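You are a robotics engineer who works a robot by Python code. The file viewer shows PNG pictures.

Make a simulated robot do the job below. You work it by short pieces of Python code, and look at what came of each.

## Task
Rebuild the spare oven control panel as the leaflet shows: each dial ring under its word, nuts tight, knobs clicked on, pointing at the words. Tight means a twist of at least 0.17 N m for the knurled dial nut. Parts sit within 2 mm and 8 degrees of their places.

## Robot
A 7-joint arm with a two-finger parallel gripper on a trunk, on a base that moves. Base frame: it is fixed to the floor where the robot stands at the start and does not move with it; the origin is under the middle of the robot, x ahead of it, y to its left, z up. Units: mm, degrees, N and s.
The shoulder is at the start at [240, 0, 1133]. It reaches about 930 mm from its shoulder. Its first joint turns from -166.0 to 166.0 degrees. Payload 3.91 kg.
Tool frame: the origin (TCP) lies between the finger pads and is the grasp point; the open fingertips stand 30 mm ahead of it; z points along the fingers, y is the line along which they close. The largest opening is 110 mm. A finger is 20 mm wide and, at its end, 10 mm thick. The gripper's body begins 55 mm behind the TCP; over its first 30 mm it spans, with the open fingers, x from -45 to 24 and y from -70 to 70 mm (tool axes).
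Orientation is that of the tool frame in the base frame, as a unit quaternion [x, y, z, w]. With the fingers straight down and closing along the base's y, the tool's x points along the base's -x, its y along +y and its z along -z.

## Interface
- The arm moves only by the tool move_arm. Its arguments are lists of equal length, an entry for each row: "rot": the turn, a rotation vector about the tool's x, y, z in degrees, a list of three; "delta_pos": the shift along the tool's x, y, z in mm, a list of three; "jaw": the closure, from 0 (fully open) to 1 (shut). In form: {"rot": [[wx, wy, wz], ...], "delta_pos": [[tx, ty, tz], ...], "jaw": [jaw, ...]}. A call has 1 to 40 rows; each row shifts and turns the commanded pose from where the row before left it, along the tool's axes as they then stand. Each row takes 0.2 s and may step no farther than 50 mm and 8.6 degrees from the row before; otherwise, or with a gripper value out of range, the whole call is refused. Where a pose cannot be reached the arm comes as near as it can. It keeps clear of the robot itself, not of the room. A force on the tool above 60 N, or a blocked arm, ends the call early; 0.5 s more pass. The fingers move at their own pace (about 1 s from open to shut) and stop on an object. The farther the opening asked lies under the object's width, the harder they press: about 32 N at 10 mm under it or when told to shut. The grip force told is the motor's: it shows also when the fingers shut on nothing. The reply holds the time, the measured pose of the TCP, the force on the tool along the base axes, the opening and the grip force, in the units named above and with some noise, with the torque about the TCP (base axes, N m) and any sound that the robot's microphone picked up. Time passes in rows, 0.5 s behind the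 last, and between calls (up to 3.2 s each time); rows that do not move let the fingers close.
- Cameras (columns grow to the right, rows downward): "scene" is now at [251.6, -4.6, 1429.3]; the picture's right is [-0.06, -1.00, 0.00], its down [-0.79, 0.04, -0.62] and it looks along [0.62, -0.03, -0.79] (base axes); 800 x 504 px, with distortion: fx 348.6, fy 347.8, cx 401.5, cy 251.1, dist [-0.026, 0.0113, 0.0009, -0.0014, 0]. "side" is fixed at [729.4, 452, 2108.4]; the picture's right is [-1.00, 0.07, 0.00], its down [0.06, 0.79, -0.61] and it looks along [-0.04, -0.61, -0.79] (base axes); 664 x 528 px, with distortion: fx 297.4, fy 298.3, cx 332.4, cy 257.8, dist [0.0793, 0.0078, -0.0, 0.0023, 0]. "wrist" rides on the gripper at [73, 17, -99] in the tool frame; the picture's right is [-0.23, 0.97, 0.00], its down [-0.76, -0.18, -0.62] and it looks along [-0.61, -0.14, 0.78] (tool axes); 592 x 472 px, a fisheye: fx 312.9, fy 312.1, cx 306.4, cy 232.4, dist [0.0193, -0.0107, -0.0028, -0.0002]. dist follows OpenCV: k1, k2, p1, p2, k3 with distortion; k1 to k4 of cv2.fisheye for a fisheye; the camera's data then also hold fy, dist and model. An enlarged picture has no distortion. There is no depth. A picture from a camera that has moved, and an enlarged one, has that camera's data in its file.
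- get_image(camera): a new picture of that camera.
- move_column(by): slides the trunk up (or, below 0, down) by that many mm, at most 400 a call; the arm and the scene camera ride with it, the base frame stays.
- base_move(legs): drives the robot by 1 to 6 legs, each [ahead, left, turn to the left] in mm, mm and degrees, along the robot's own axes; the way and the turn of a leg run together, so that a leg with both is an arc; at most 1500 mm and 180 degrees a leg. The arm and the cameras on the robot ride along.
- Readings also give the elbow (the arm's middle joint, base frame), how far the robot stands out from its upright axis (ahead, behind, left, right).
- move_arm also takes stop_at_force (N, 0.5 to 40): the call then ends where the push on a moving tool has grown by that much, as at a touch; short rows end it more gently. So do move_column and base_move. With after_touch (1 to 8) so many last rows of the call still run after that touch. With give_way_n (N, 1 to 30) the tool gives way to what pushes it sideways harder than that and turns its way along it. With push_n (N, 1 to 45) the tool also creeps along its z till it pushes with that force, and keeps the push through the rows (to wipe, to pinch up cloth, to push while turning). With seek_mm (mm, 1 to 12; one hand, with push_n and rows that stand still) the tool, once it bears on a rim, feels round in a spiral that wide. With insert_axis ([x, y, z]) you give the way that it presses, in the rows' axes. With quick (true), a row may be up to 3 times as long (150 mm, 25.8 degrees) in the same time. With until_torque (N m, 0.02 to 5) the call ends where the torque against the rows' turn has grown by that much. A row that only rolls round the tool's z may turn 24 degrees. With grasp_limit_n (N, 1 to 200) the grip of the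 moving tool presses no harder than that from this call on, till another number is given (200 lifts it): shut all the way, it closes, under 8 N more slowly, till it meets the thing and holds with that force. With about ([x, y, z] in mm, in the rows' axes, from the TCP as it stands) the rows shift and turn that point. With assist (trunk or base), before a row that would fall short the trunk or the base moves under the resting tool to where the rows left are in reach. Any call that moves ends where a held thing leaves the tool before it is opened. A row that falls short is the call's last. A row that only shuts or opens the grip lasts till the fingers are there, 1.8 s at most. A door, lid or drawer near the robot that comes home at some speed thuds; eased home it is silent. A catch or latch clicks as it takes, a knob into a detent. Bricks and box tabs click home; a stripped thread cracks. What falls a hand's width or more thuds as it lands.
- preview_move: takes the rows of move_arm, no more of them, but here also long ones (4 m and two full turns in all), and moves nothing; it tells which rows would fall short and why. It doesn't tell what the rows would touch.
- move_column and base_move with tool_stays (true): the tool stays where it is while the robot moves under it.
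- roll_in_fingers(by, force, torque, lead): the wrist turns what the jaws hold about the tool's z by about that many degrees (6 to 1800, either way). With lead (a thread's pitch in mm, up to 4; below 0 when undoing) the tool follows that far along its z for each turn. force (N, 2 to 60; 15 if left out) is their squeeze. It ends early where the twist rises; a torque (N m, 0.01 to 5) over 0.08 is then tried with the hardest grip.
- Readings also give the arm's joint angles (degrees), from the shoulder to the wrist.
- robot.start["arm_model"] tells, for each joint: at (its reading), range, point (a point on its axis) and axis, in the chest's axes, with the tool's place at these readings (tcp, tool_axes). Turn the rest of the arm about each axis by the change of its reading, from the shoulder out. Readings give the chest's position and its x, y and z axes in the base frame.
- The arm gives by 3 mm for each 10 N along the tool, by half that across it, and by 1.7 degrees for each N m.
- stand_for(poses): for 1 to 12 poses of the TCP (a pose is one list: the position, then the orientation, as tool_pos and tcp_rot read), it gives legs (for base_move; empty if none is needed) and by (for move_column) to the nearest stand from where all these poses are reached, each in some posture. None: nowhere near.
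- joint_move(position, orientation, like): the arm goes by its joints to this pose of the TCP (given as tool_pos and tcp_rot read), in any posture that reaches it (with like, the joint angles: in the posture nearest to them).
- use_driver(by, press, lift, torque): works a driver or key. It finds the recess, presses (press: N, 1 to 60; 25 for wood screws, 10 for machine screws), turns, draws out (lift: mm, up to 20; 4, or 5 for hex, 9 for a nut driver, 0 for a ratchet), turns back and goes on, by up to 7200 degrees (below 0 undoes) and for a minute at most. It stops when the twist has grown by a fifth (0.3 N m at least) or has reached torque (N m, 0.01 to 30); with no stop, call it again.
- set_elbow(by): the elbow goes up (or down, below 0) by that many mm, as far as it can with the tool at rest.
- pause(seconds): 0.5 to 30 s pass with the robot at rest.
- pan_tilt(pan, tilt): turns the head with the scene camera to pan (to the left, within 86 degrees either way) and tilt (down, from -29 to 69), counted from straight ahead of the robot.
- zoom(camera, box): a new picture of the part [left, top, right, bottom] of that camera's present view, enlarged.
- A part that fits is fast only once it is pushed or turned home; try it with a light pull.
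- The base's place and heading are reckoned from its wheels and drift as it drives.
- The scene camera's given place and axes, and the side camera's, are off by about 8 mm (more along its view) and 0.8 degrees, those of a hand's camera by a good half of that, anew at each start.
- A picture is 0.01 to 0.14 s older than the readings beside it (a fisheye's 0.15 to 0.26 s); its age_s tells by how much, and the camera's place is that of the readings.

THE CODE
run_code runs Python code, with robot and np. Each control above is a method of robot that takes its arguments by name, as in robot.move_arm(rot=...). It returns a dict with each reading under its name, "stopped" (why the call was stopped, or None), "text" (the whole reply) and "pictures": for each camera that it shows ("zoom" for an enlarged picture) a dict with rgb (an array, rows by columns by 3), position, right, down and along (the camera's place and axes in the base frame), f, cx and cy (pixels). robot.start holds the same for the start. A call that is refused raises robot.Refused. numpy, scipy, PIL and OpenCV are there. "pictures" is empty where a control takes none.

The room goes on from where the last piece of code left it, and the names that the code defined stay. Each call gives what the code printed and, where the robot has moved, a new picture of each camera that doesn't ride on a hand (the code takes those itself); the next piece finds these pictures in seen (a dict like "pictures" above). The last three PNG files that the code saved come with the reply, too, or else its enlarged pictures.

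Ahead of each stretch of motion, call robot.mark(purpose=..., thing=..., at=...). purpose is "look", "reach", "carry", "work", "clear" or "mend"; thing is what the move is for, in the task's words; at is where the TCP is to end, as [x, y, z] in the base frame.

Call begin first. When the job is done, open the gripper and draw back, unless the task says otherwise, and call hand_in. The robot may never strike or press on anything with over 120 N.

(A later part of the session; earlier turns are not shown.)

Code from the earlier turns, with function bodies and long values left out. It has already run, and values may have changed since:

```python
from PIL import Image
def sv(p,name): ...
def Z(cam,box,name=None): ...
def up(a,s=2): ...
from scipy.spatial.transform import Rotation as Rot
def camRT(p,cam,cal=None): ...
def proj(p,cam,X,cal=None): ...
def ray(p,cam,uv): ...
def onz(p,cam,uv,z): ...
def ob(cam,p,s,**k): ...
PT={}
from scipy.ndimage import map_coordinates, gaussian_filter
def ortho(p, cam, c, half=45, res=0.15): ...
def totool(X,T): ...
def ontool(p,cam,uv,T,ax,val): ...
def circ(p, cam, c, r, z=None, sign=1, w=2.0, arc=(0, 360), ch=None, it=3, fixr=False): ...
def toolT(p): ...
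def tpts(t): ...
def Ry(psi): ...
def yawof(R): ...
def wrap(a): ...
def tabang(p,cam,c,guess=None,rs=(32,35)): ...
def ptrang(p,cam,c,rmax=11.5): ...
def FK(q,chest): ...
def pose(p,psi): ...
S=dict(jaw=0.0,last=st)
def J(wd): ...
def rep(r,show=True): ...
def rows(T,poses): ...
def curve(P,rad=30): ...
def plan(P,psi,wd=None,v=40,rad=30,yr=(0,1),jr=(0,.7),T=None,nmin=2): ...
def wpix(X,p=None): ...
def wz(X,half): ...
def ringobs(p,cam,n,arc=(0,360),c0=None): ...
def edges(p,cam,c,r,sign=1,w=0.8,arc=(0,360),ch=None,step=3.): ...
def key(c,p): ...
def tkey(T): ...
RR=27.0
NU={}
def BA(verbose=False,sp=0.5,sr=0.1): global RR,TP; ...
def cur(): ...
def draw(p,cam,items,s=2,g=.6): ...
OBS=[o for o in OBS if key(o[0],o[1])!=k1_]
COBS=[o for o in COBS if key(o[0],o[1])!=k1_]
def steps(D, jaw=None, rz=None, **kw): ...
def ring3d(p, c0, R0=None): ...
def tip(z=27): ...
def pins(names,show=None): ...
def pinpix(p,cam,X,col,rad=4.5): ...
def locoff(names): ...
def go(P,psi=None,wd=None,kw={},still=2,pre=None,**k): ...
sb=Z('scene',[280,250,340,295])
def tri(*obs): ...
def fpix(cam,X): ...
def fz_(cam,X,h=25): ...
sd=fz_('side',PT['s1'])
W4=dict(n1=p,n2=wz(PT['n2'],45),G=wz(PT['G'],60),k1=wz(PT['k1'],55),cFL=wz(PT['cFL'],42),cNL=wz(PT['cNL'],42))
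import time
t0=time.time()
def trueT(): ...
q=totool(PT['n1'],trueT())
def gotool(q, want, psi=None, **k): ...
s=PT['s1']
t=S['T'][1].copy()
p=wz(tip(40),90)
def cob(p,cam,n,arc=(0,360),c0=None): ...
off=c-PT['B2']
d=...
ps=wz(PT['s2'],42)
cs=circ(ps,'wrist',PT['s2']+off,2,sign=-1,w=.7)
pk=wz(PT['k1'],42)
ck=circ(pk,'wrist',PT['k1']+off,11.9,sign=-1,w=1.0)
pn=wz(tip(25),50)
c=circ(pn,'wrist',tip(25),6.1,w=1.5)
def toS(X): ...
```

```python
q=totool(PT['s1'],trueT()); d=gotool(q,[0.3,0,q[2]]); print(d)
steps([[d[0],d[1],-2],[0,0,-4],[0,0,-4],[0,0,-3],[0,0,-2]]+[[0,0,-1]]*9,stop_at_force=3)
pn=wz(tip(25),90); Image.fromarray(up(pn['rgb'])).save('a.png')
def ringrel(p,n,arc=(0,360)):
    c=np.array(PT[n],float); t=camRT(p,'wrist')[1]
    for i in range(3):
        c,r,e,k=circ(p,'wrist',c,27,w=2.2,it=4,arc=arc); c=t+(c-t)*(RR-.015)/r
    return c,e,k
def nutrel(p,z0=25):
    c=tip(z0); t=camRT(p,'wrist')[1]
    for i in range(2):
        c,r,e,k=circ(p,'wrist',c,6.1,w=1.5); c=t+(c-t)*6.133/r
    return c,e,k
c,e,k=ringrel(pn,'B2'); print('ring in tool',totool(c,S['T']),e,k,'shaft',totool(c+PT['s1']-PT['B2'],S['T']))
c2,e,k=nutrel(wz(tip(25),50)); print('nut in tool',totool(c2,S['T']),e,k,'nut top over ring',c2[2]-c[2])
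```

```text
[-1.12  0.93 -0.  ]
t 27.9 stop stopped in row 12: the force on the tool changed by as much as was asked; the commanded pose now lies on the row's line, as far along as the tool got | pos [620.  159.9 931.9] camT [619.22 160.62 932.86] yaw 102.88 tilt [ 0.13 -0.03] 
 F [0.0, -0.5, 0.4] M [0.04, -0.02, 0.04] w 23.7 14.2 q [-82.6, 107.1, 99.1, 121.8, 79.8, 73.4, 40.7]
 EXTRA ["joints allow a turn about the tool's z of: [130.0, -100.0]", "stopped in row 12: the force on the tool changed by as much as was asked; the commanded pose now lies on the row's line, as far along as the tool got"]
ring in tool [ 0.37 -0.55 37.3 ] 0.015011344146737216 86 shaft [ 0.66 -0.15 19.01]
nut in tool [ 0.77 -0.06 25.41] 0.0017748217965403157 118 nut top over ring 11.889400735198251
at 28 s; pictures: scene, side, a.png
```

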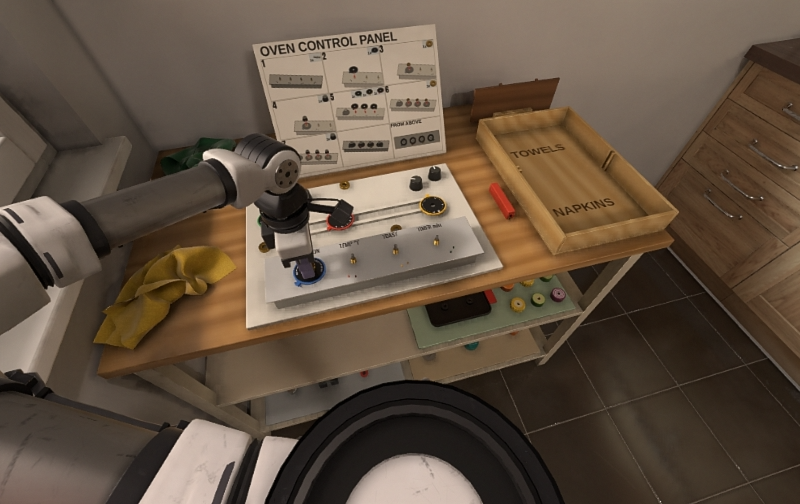

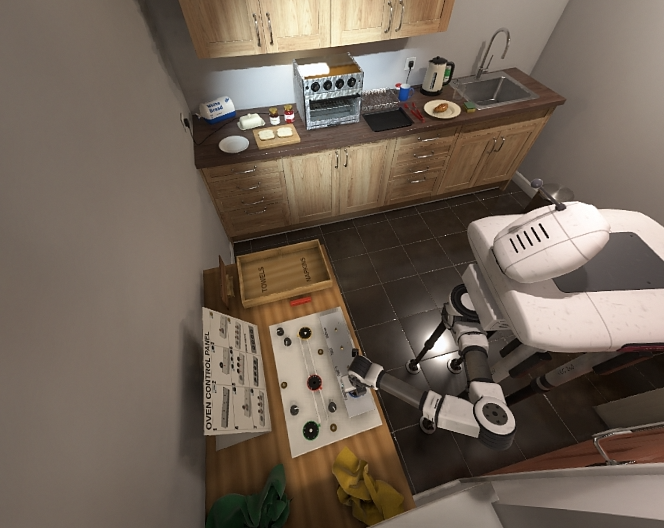

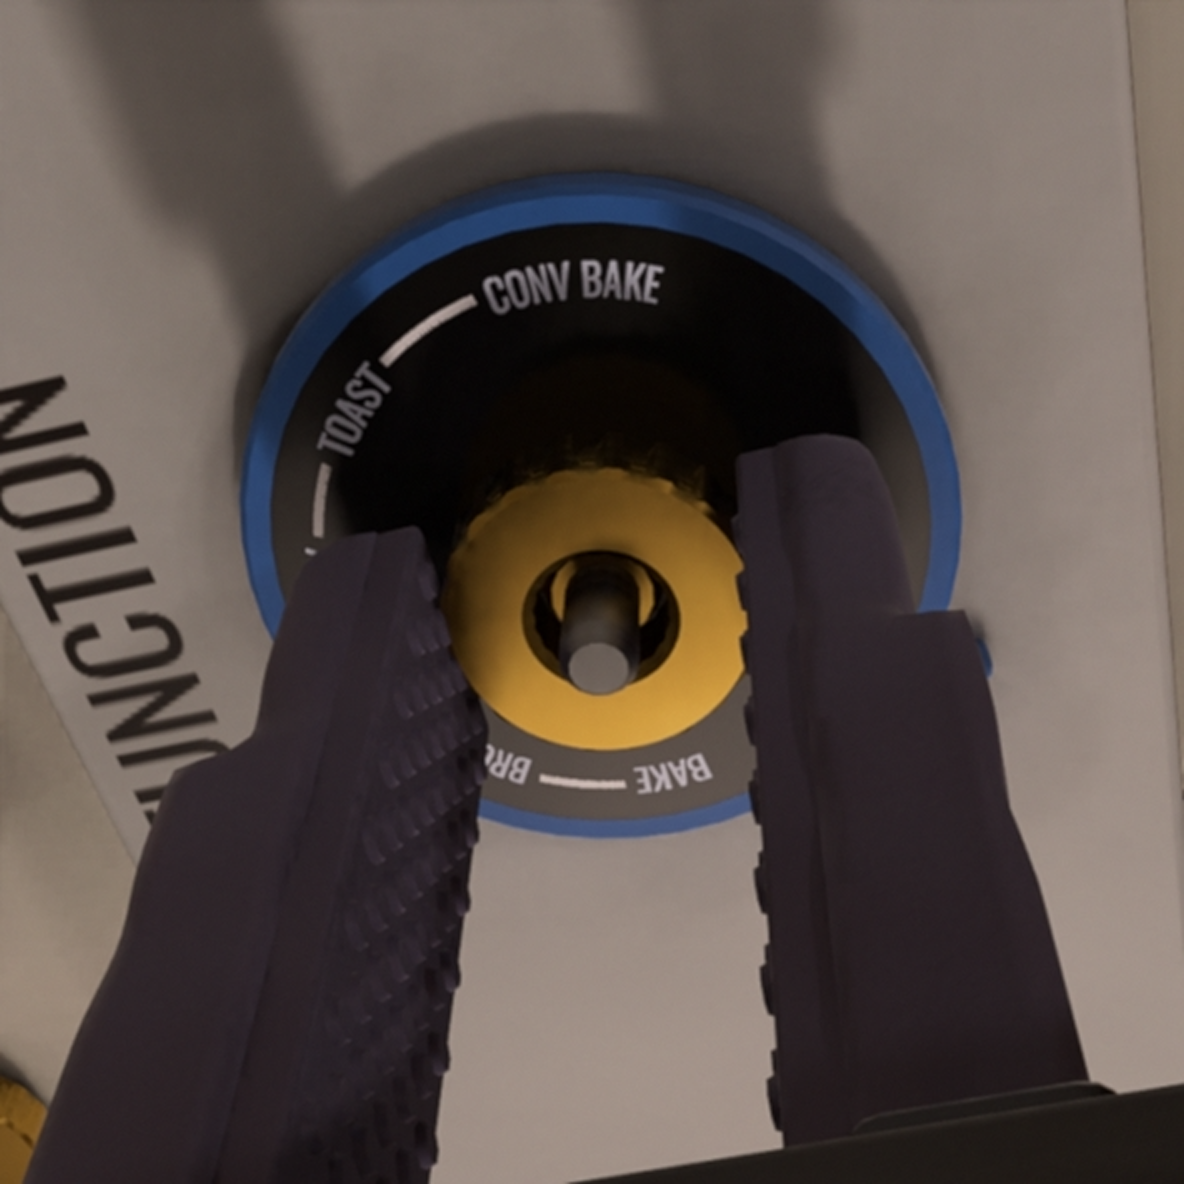

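```python
robot.mark(purpose='work',thing='knurled dial nut',at=[620,159,928])
r=robot.roll_in_fingers(by=360,force=15,torque=0.25,lead=1.5); rep(r)
def nutchk(n,name='a.png'):
    pn=wz(tip(25),90); Image.fromarray(up(pn['rgb'])).save(name)
    c,e,k=ringrel(pn,n); print('ring in tool',totool(c,S['T']),e,k)
    c2,e,k=nutrel(wz(tip(25),50)); print('nut in tool',totool(c2,S['T']),e,k,'nut top over ring',c2-c)
    return c,c2
nutchk('B2')
```

```text
t 47.8 stop None | pos [620.8 159.6 931.3] camT [620.98 158.24 931.26] yaw 103.08 tilt [-0.33  0.04] 
 F [-0.1, 0.6, 0.6] M [-0.01, 0.0, 0.04] w 37.8 0.1 q [-83.4, 89.6, 88.8, 121.6, 89.6, 91.4, 38.8]
 EXTRA ['mean force: [-0.07, -0.71, -0.23]', 'fingers rolled: 360.0', 'strokes: 4']
ring in tool [-0.82 -0.73 35.55] 0.016140669885153613 78
nut in tool [-0.44 -0.17 25.16] 0.0026142081616353785 100 nut top over ring [-0.39 -0.5  10.39]
at 48 s; pictures: scene, side, a.png
```

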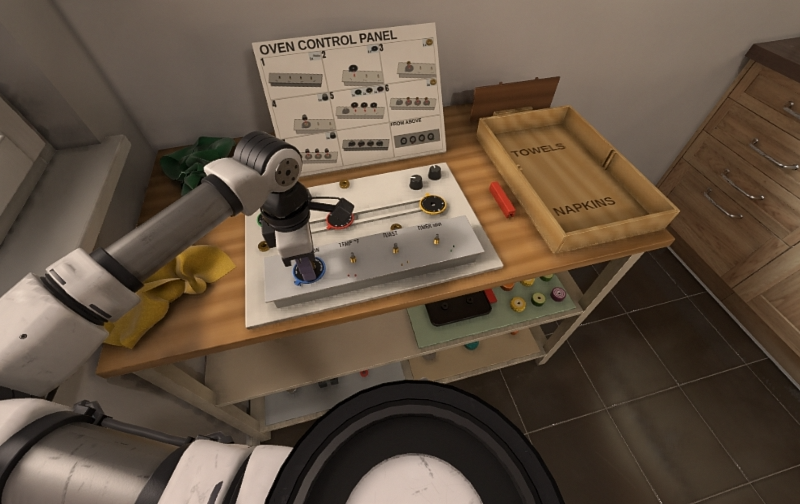

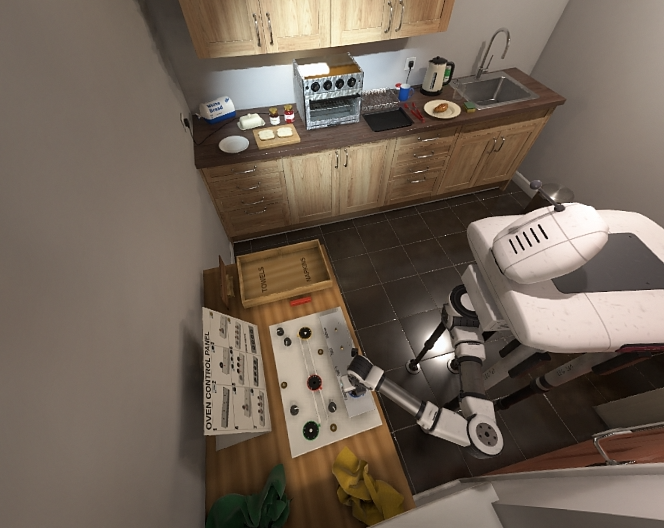

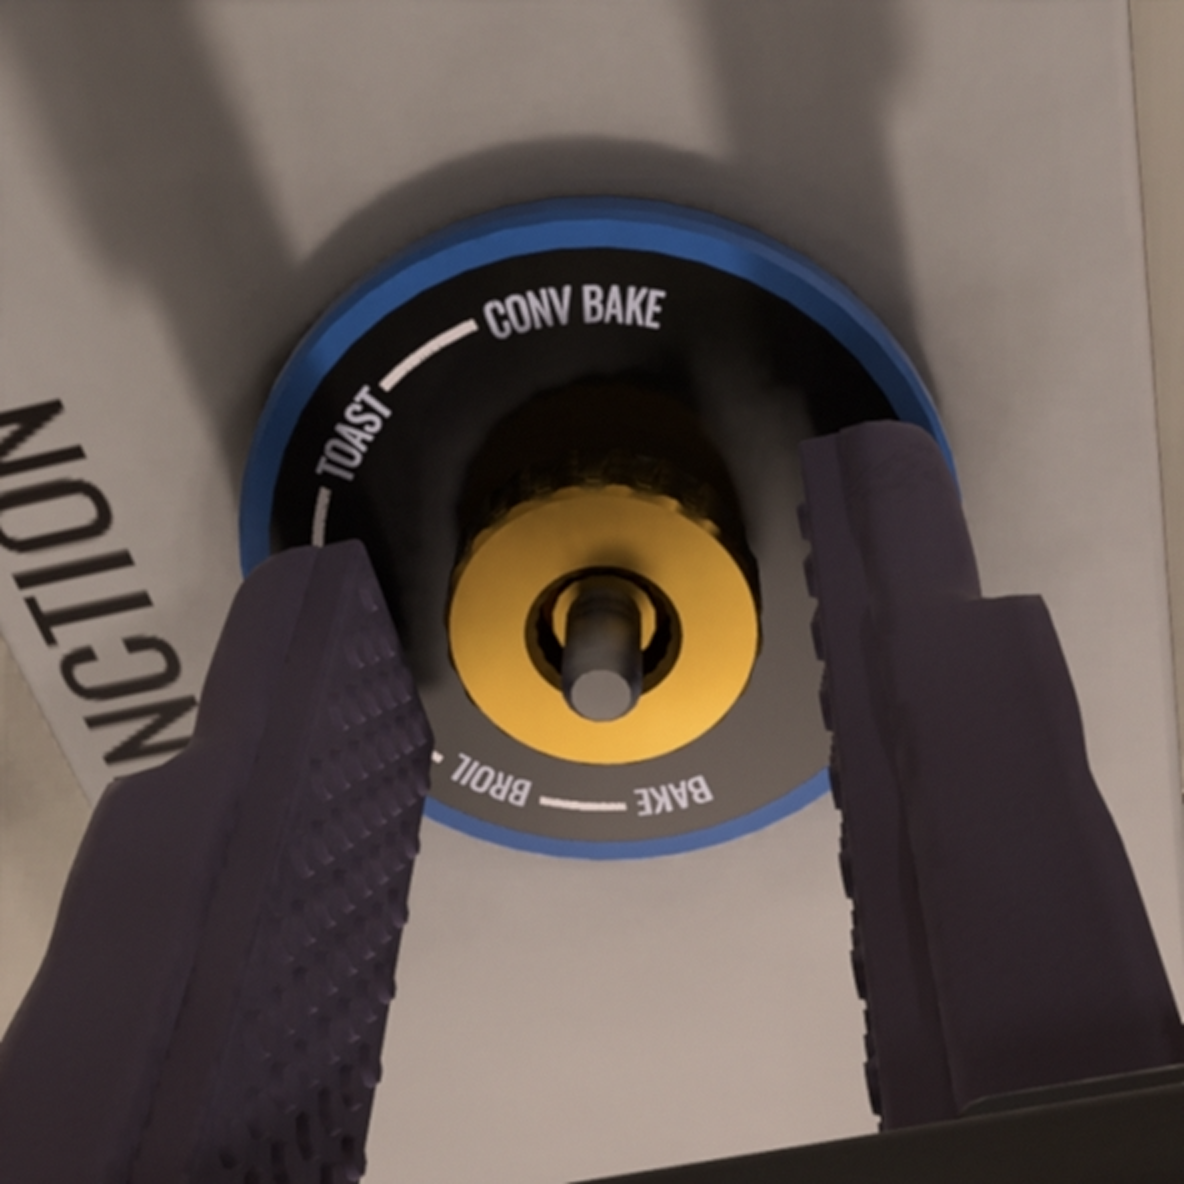

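```python
r=robot.roll_in_fingers(by=900,force=15,torque=0.25,lead=1.5); rep(r); print(r['elbow'],r['chest position'])
nutchk('B2')
```

```text
t 92.3 stop the twist at the wrist rose to the torque asked for | pos [620.3 158.9 928.6] camT [621.83 157.8  928.78] yaw 157.75 tilt [-0.62  0.03] 
 F [0.0, -0.3, -0.2] M [0.01, 0.0, -0.02] w 37.3 0.0 q [-82.2, 105.2, 98.3, 121.5, 80.6, 75.7, -14.6]
 EXTRA ['mean force: [0.31, 0.4, -0.08]', 'fingers rolled: 719.0', 'strokes: 8', 'stopped: the twist at the wrist rose to the torque asked for']
[320.7, 341.2, 1221.2] [139.8, -1.0, 1129.3]
ring in tool [-0.07 -0.63 32.94] 0.02723149347887599 83
nut in tool [-0.14 -0.03 25.26] 0.0023679351053353948 96 nut top over ring [-0.21 -0.54  7.68]
at 92 s; pictures: scene, side, a.png
```

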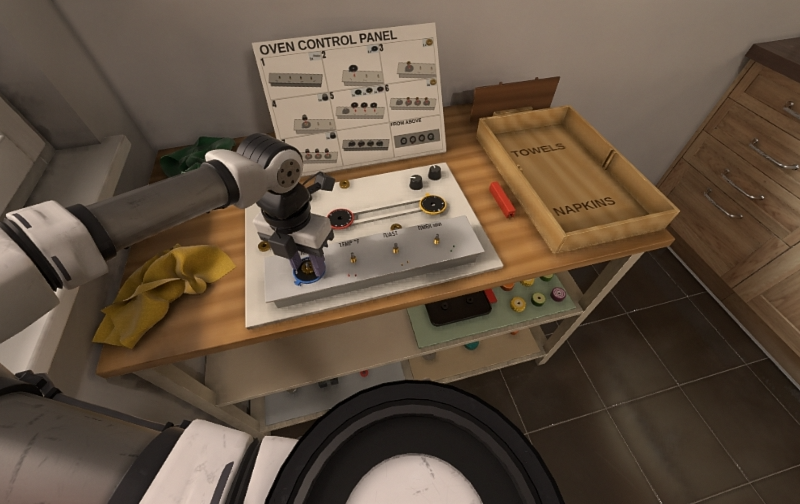

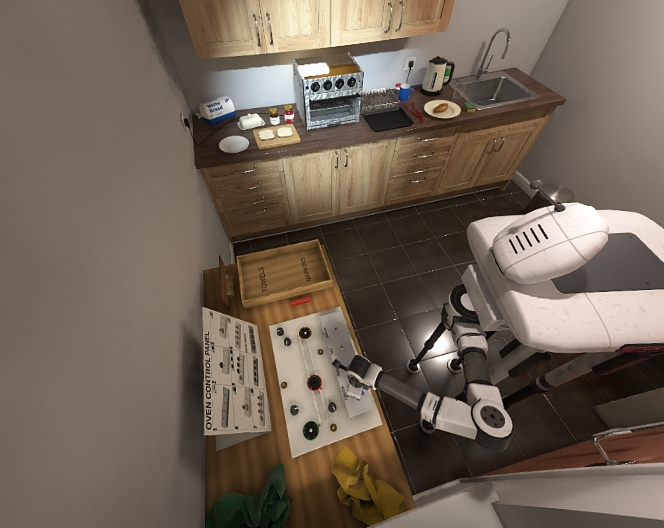

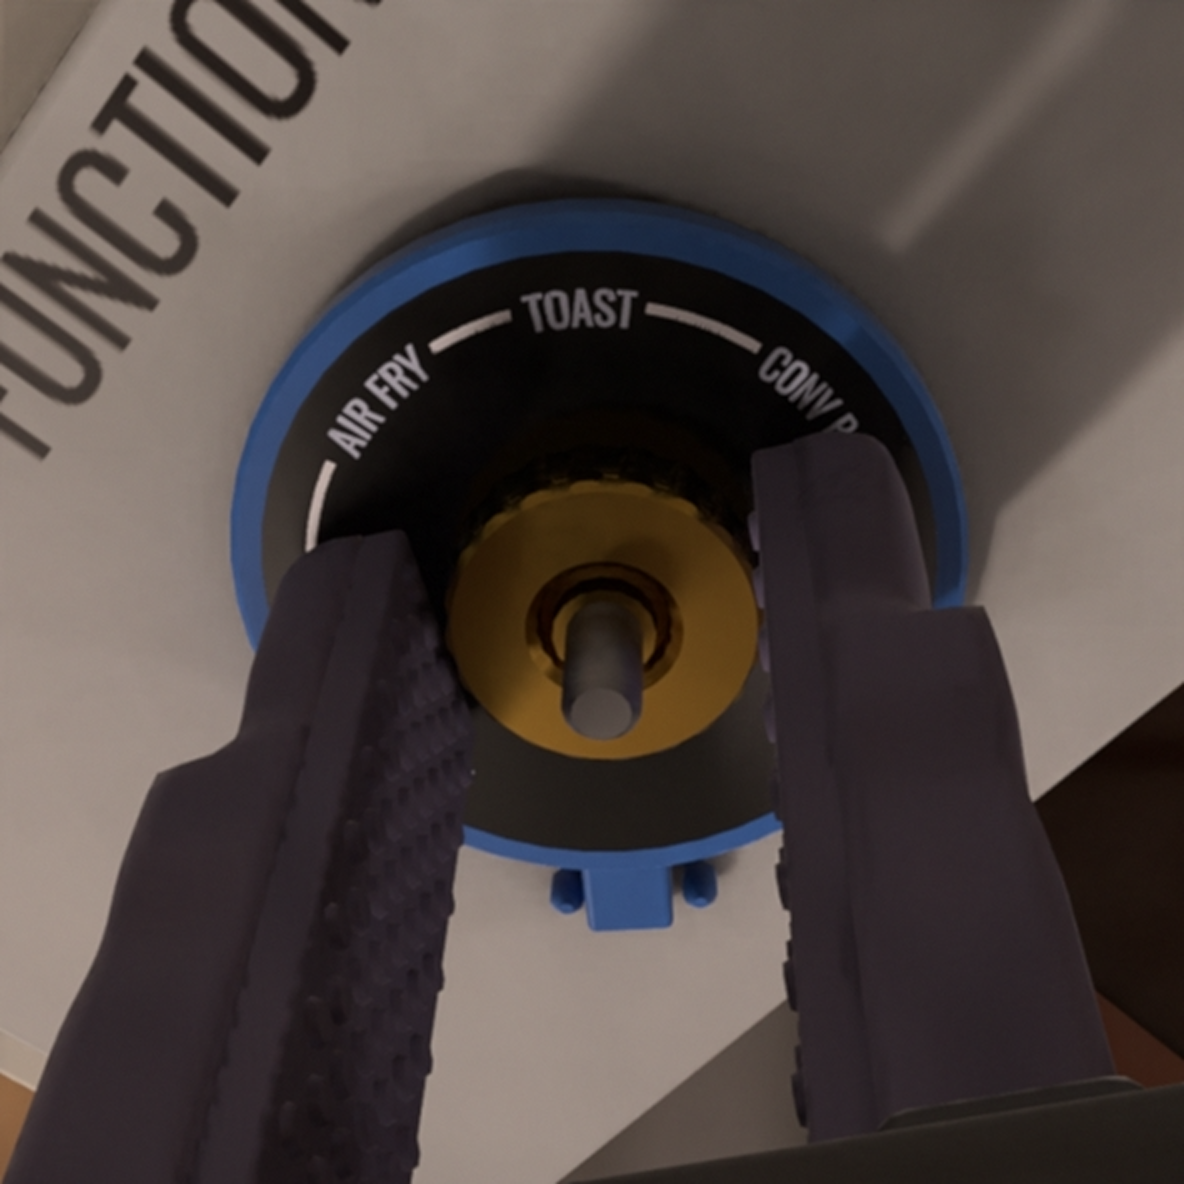

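```python
def sync():
    S['jaw']=J(S['last']['grip_width']); y=yawof(S['T'][0]); q=S['last']['joint angles']
    y0=yawof(FK(q[:6]+[0],np.zeros(3))[0]); y0=wrap(y0-140)+140; est=y0-q[6]; S['psi']=y+360*round((est-y)/360); print('psi',S['psi'])
def mix():
    # best guess of the pose for planning: mean of the two noisy readings
    S['T']=(S['T'][0],0.5*(S['T'][1]+np.array(S['last']['tool_pos'])))
    return S['T'][1].copy()
sync(); t=mix(); k=PT['k1']
robot.mark(purpose='reach',thing='knob',at=[k[0],k[1],892])
go([[t[0],t[1],968],[k[0],k[1],955],[k[0],k[1],913]],126,46,rad=30,yr=(.15,.9),jr=(.1,.8))
def knobm(c0,half=50,name='a.png'):
    p=wz(np.array(c0)-[0,0,5],half); best=None
    for sg_ in (-1,1):
        c=circ(p,'wrist',c0,11.85,sign=sg_,w=1.8,it=4); print('  ',sg_,c)
        if abs(c[1]-11.85)<.3 and (best is None or c[2]<best[2]): best=c
    c=best[0] if best else np.array(c0); a=ptrang(p,'wrist',c+[0,0,0.4]); print('knob',c,best and best[1],'in tool',totool(c,S['T']),'ptr',a,'rel',wrap(a[1]-yawof(S['T'][0])))
    Image.fromarray(np.hstack([draw(p,'wrist',[(c,11.85,(255,0,0))],1),(255*(ortho(p,'wrist',c,29.62,.1)/255.)**.6).astype(np.uint8)])).save(name)
    return c,(best[1] if best else None),a,p
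c,r_,a,p=knobm(k)
```

```text
psi 157.7487829651968
aim [711.29 206.16 913.  ] 126 rows 10
t 94.6 stop None | pos [709.7 206.4 912.2] camT [710.68 204.93 912.72] yaw 126.02 tilt [ 0.08 -0.03] 
 F [0.8, -0.3, -0.3] M [0.02, 0.0, 0.02] w 46.5 0.0 q [-73.2, 99.3, 99.6, 100.8, 82.5, 78.8, 27.9]
 EXTRA ['mean force: [0.07, 0.01, 0.08]', "joints allow a turn about the tool's z of: [140.0, -210.0]"]
 elbow [377.3, 333.9, 1184.6] [769.0, 340.0, 401.0, 340.0]
   -1 (array([712.13, 204.34, 874.52]), np.float64(12.113056338683567), np.float64(0.07710827056580882), 102)
   1 (array([712.67, 204.04, 874.52]), np.float64(13.40789031596347), np.float64(0.0017573285266792027), 93)
knob [712.13 204.34 874.52] 12.113056338683567 in tool [ 1.28 -0.79 38.2 ] ptr (np.float64(121.19321526249384), np.float64(125.70647895713873)) rel -0.3126071611730481
at 95 s; pictures: scene, side, a.png
```

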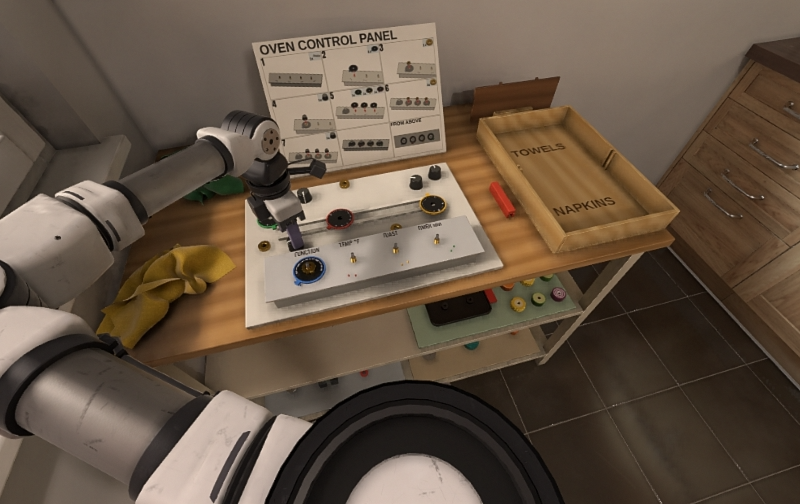

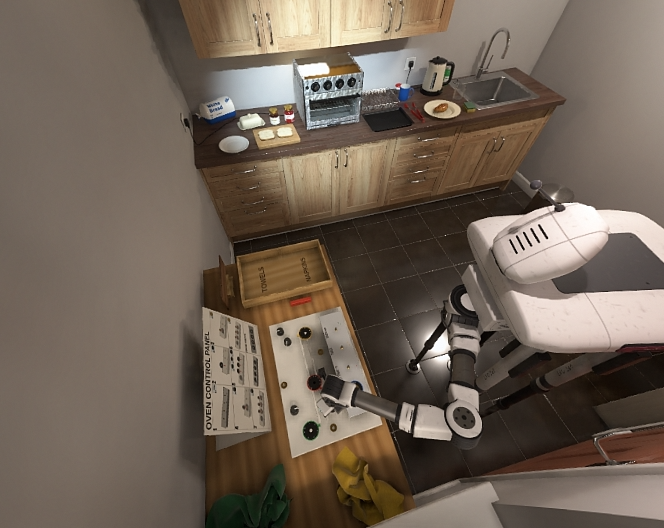

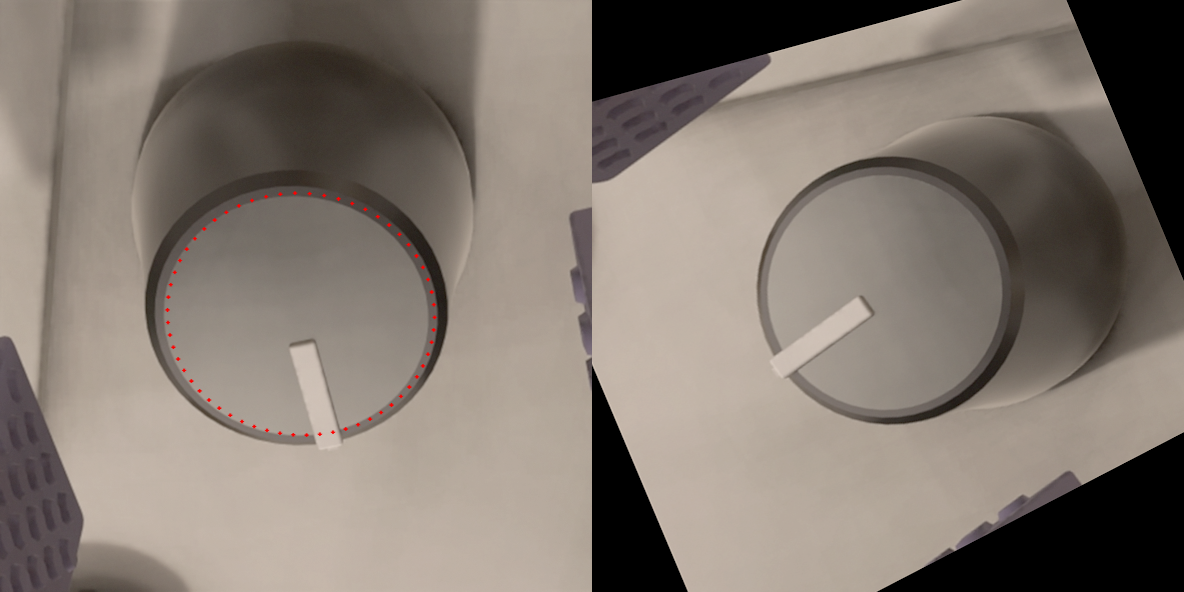

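```python
def hough(p,cam,c0,r0,dr=.2,w=3.,sign=0):
    g=gaussian_filter(np.sqrt(p['rgb'].astype(float).mean(2)),0.8); A=np.radians(np.arange(0,360,4.)); E=np.c_[np.cos(A),np.sin(A),0*A]
    gs=np.arange(-w,w+.01,.1); C=np.array(c0)+np.stack(np.meshgrid(gs,gs,[0],indexing='ij'),-1).reshape(-1,3); best=(-1,)
    for r in np.arange(r0-dr,r0+dr+.01,.1):
        v=[]
        for rr in (r-.12,r+.12):
            uv=proj(p,cam,C[:,None]+rr*E); v.append(map_coordinates(g,[uv[...,1],uv[...,0]],order=1,mode='nearest'))
        d=v[1]-v[0]; d=abs(d) if sign==0 else sign*d; sc=np.clip(d,-.25,.25).mean(1); i=sc.argmax()
        if sc[i]>best[0]: best=(sc[i],C[i],r)
    return best
def knobm(c0,half=50,name='a.png',dr=.2):
    p=wz(np.array(c0)-[0,0,5],half); sc,c,r=hough(p,'wrist',c0,11.85,dr,sign=-1)
    c,r,e,k=circ(p,'wrist',c,r,sign=-1,w=.3,it=1); a=ptrang(p,'wrist',c+[0,0,0.4])
    t=camRT(p,'wrist')[1]; c3=t+(c-t)*11.85/r
    print('knob',c,'sc %.2f r %.3f e %.3f n %d'%(sc,r,e,k),'in tool',totool(c,S['T']),'by size',totool(c3,S['T']),'ptr',np.array(a),'rel',wrap(a[1]-yawof(S['T'][0])))
    Image.fromarray(np.hstack([draw(p,'wrist',[(c,r,(255,0,0)),(c-[0,0,23.5],16.5,(0,255,0))],1),(255*(ortho(p,'wrist',c,29.62,.1)/255.)**.6).astype(np.uint8)])).save(name)
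    return c,r,a,p
c,r_,a,p=knobm(PT['k1'],name='b.png')
d=gotool(totool(c,S['T']),[0,0,17.5]); print(d)
if np.linalg.norm(d[:2])<2.5 and abs(r_-11.85)<.2:
    steps([d*[.6,.6,.2],d*[.4,.4,.4],d*[0,0,.3],d*[0,0,.1],[0,0,0],[0,0,0],[0,0,0],[0,0,0]],jaw=[S['jaw']]*5+[J(15)]*3,grasp_limit_n=25)
    c,r_,a,p=knobm(tip(17.5),60)
```

```text
knob [712.48 204.65 874.52] sc 0.25 r 11.734 e 0.007 n 117 in tool [ 1.23 -1.26 38.2 ] by size [ 0.54 -1.48 39.59] ptr [125.02 125.66] rel -0.35699625738453733
[  1.77  -0.27 -20.7 ]
t 97.0 stop None | pos [712.6 206.3 891.1] camT [712.3  206.21 892.29] yaw 126.10 tilt [-0.02 -0.01] 
 F [0.5, -0.6, -0.2] M [-0.02, 0.02, 0.02] w 29.0 25.3 q [-72.5, 97.7, 101.5, 100.2, 84.2, 77.4, 27.8]
 EXTRA ['mean force: [-0.06, 0.03, 0.15]', "joints allow a turn about the tool's z of: [140.0, -210.0]"]
knob [711.93 206.95 874.79] sc 0.23 r 11.789 e 0.010 n 105 in tool [-0.81 -0.15 17.5 ] by size [-1.18 -0.26 18.11] ptr [103.93  15.38] rel -110.71957377622395
at 97 s; pictures: scene, side, b.png, a.png
```

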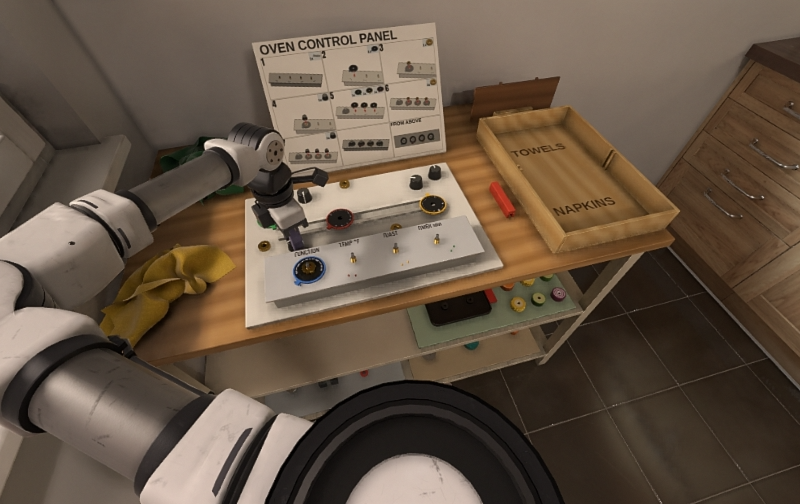

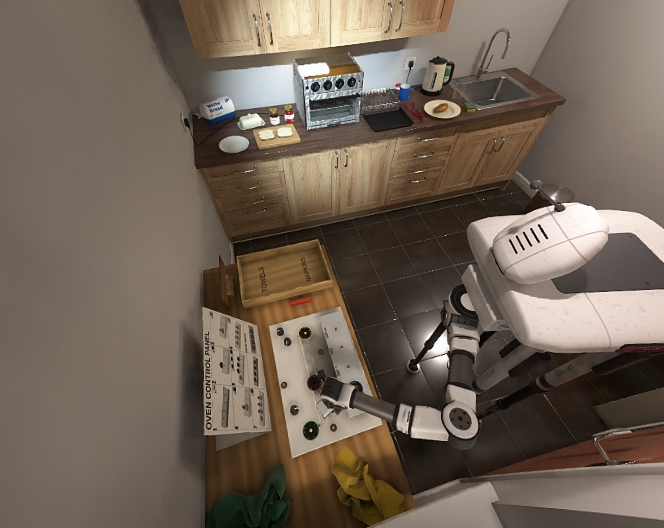

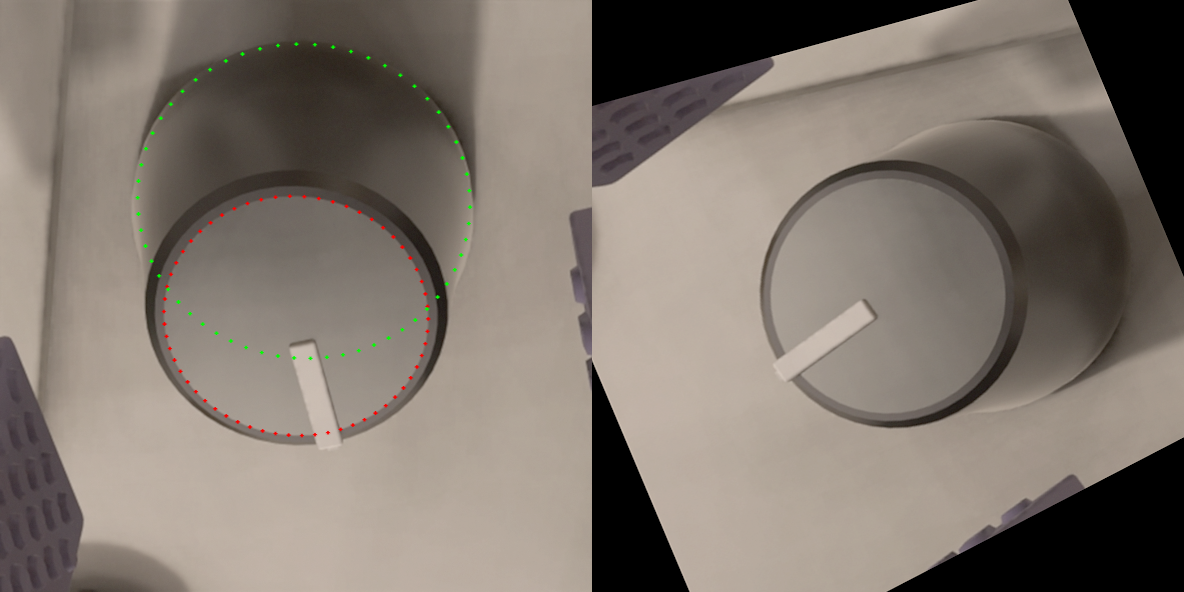

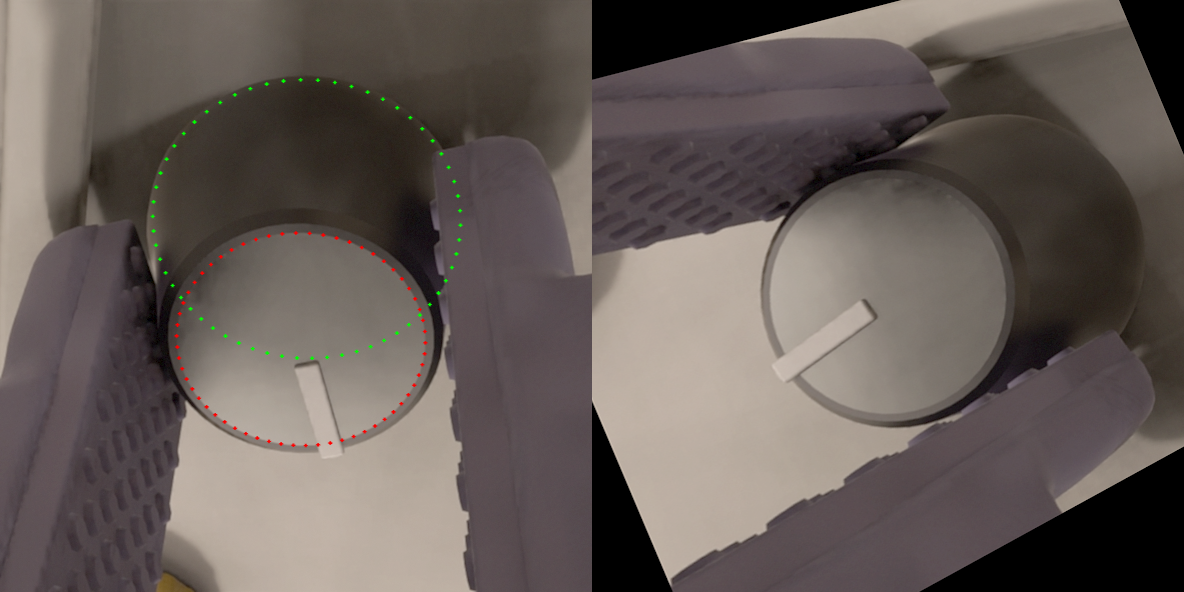

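```python
t=mix(); s=PT['s1']; d=PT['s1']-PT['s4']; UP=np.degrees(np.arctan2(d[1],d[0]))-90; print(UP)
robot.mark(purpose='carry',thing='knob',at=[s[0],s[1],946])
go([[t[0],t[1],962],[s[0]-.7,s[1]-.2,974],[s[0]-.7,s[1]-.2,959]],UP+.35,rad=35,yr=(.15,.95))
def ptr2(p,cam,c):
    g=p['rgb'].astype(float).mean(2); A=np.radians(np.arange(0,360,.25)); e=np.c_[np.cos(A),np.sin(A),0*A]; n=np.c_[-np.sin(A),np.cos(A),0*A]; rr=np.arange(3.5,11,.5)
    def v(o):
        uv=proj(p,cam,c+e[:,None]*rr[None,:,None]+o*n[:,None]); return map_coordinates(g,[uv[...,1],uv[...,0]],order=1,mode='nearest').mean(1)
    sc=sum(v(o) for o in (-1,-.8,-.5,.5,.8,1))-sum(v(o) for o in (-1.9,-1.6,-1.3,1.3,1.6,1.9)); return np.degrees(A[sc.argmax()])
RK=11.77
def knobm(c0,half=50,name='a.png',dr=.2):
    p=wz(np.array(c0)-[0,0,5],half); sc,c,r=hough(p,'wrist',c0,RK,dr,sign=-1)
    c,r,e,k=circ(p,'wrist',c,r,sign=-1,w=.3,it=1); a=ptr2(p,'wrist',c+[0,0,0.4])
    t=camRT(p,'wrist')[1]; c3=t+(c-t)*RK/r
    print('knob',c,'sc %.2f r %.3f e %.3f n %d'%(sc,r,e,k),'in tool',totool(c,S['T']),'by size',totool(c3,S['T']),'ptr',a,'rel %.2f'%wrap(a-yawof(S['T'][0])))
    Image.fromarray(np.hstack([draw(p,'wrist',[(c,r,(255,0,0)),(c-[0,0,23],17,(0,255,0))],1,.45),(255*(ortho(p,'wrist',c,29.62,.1)/255.)**.45).astype(np.uint8)])).save(name)
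    return c,r,a,p
c,r_,a,p=knobm(tip(17.4),60)
pr=wz(tip(55),75); cr,e,k=ringrel(pr,'B2'); print('ring in tool',totool(cr,S['T']),e,k)
Image.fromarray(draw(pr,'wrist',[(cr,27,(255,0,0))],2)).save('b.png')
o=pins(['r1','r2','y1']); print(cr-PT['B2'])
sv(fz_('scene',[*s[:2],915],30),'c.png')
```

```text
12.780368903112972
aim [619.45 158.93 959.  ] 13.130368903112972 rows 22
t 101.5 stop None | pos [617.4 159.2 957.7] camT [618.21 158.08 958.41] yaw 13.20 tilt [ 0.08 -0.02] 
 F [0.4, -0.5, 0.2] M [0.01, 0.02, 0.03] w 29.0 24.6 q [-84.0, 98.4, 89.4, 121.7, 82.5, 86.1, 129.3]
 EXTRA ['mean force: [0.02, 0.3, 0.1]', "joints allow a turn about the tool's z of: [40.0, -220.0]"]
 elbow [311.7, 352.5, 1184.2] [670.0, 340.0, 422.0, 340.0]
knob [619.02 158.11 941.01] sc 0.24 r 11.795 e 0.009 n 116 in tool [-0.77 -0.14 17.4 ] by size [-0.62 -0.09 17.15] ptr 13.25 rel 0.05
ring in tool [-1.79 -0.82 63.69] 0.014459542982763196 68
r1 off [-0.52 -1.26] area 12.4
r2 off [-0.55 -1.17] area 12.8
y1 off [-0.61 -0.54] area 17.1
[-0.27 -1.84 -1.29]
at 102 s; pictures: scene, side, a.png, b.png, c.png
```

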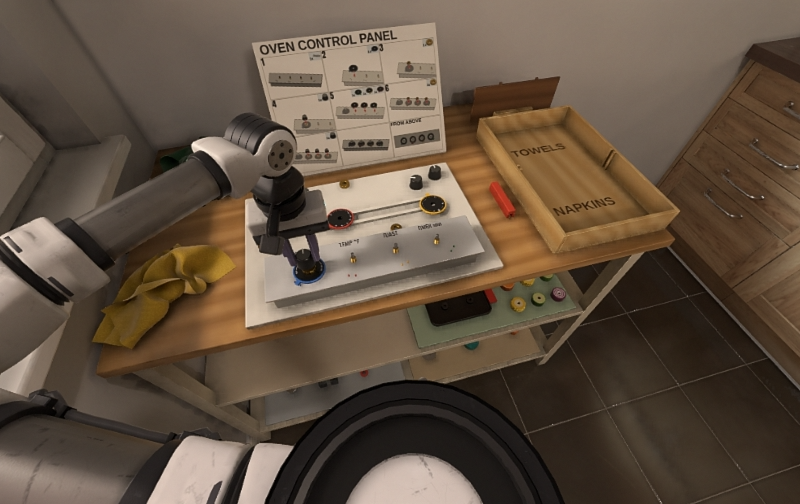

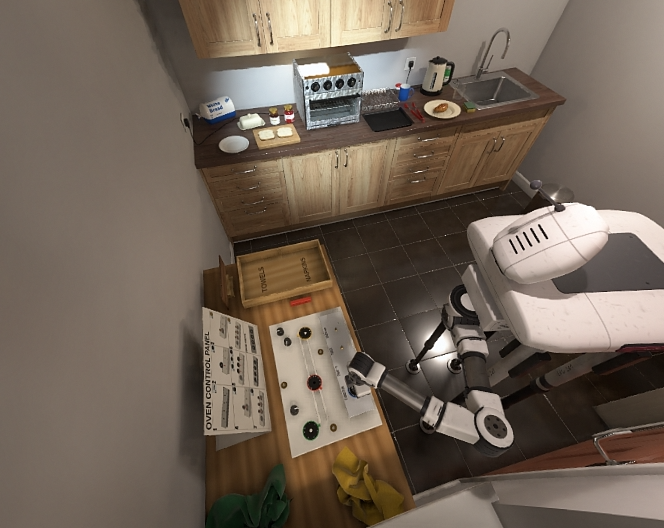

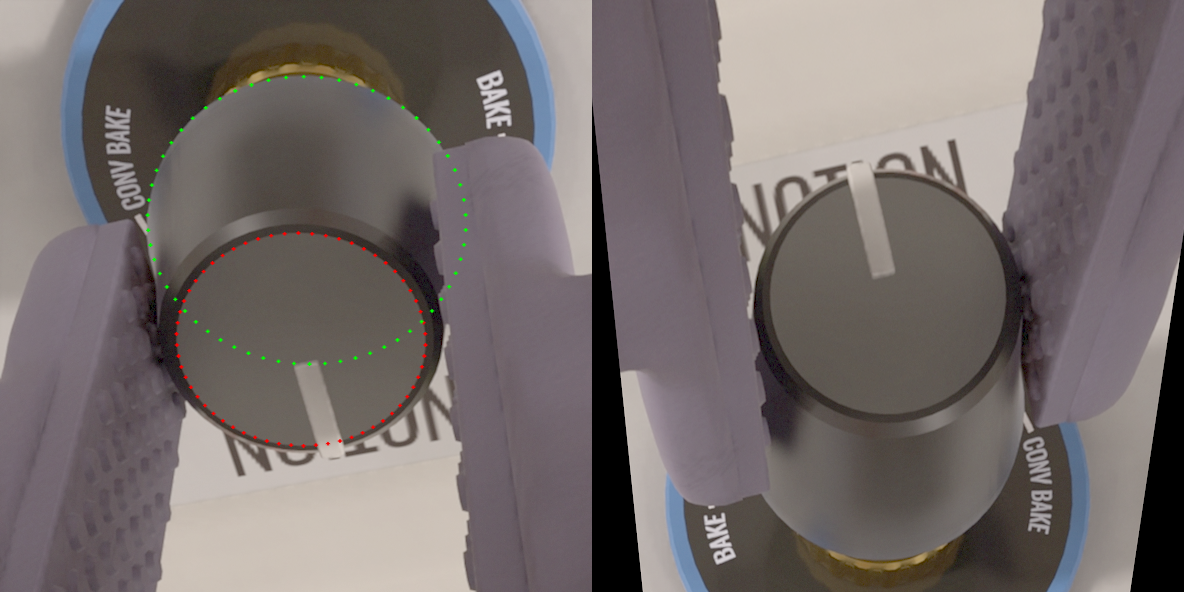

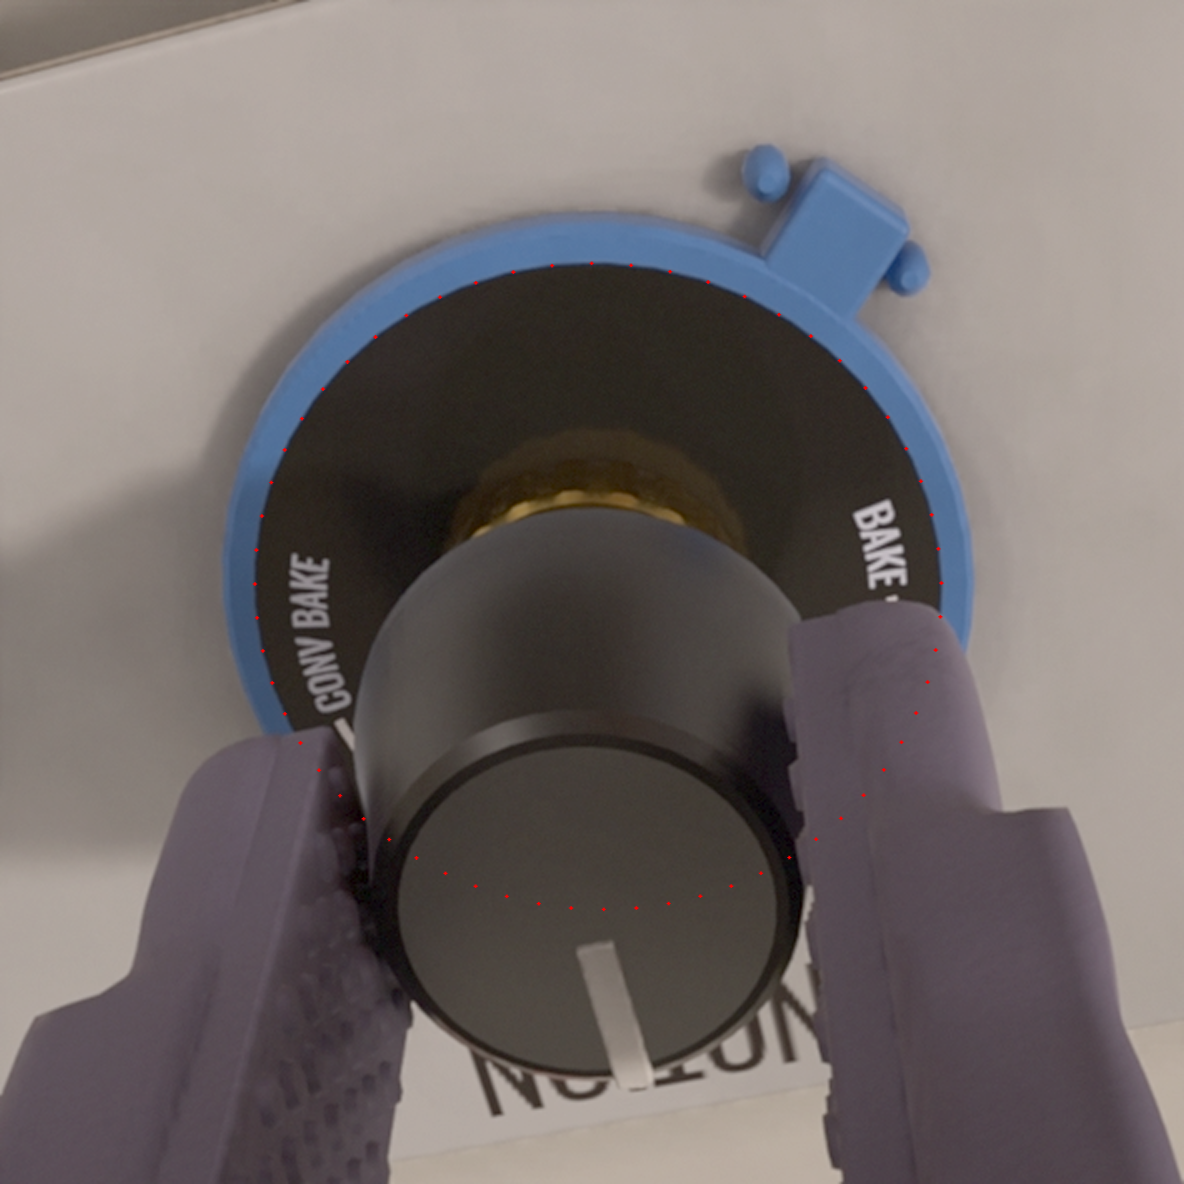

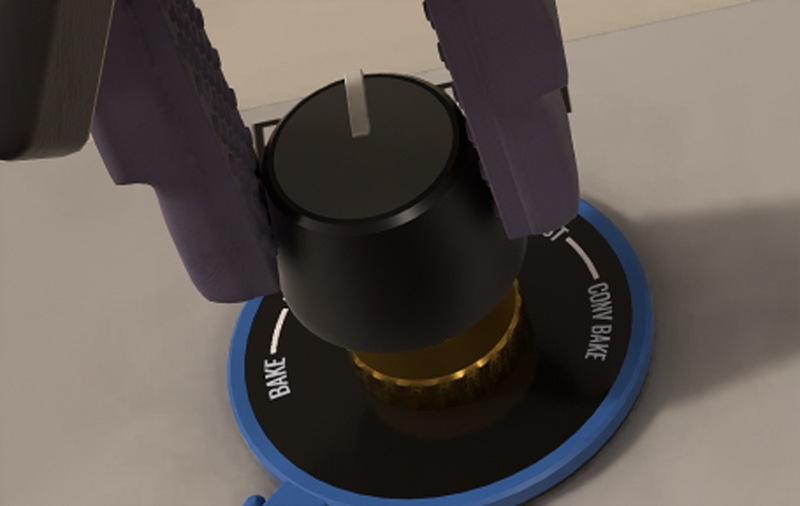

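```python
d=cr+[-.3,-.5,0]-c; print(d)
steps([[d[0]+.05,d[1],-2],[0,0,-2],[0,0,-2],[0,0,-2],[0,0,-2]]+[[0,0,-1.2]]*10,rz=[-.4]+[0]*14,stop_at_force=4)
def knobchk(n,z0=17.4,name='a.png'):
    c,r_,a,p=knobm(tip(z0),60,name='b.png'); t=camRT(p,'wrist')[1]; c=t+(c-t)*RK/r_
    pr=wz(tip(38),85); cr,e,k=ringrel(pr,n); print('ring in tool',totool(cr,S['T']),e,k,'knob - ring',c-cr)
    Image.fromarray(draw(pr,'wrist',[(cr,27,(255,0,0))],1)).save('b.png')
    sv(fz_('scene',[*PT[n][:2],908],30),name); return c,cr
knobchk('B2');
```

```text
[  0.92  -0.95 -46.29]
t 105.3 stop stopped in row 15: the force on the tool changed by as much as was asked; the commanded pose now lies on the row's line, as far along as the tool got | pos [619.5 158.8 937.4] camT [619.55 159.25 937.76] yaw 12.66 tilt [0.05 0.02] 
 F [-0.5, -0.5, -0.9] M [-0.01, -0.01, -0.03] w 29.0 24.9 q [-83.6, 97.0, 91.9, 121.8, 85.0, 84.7, 129.4]
 EXTRA ["joints allow a turn about the tool's z of: [40.0, -300.0]", 'heard: snap', "stopped in row 15: the force on the tool changed by as much as was asked; the commanded pose now lies on the row's line, as far along as the tool got"]
knob [620.35 159.29 920.36] sc 0.23 r 11.790 e 0.008 n 116 in tool [-0.77 -0.14 17.4 ] by size [-0.65 -0.1  17.2 ] ptr 12.5 rel -0.16
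ring in tool [-1.07  0.08 42.83] 0.015286229397634798 65 knob - ring [-0.39 -0.28 25.63]
at 105 s; pictures: scene, side, b.png, a.png
```

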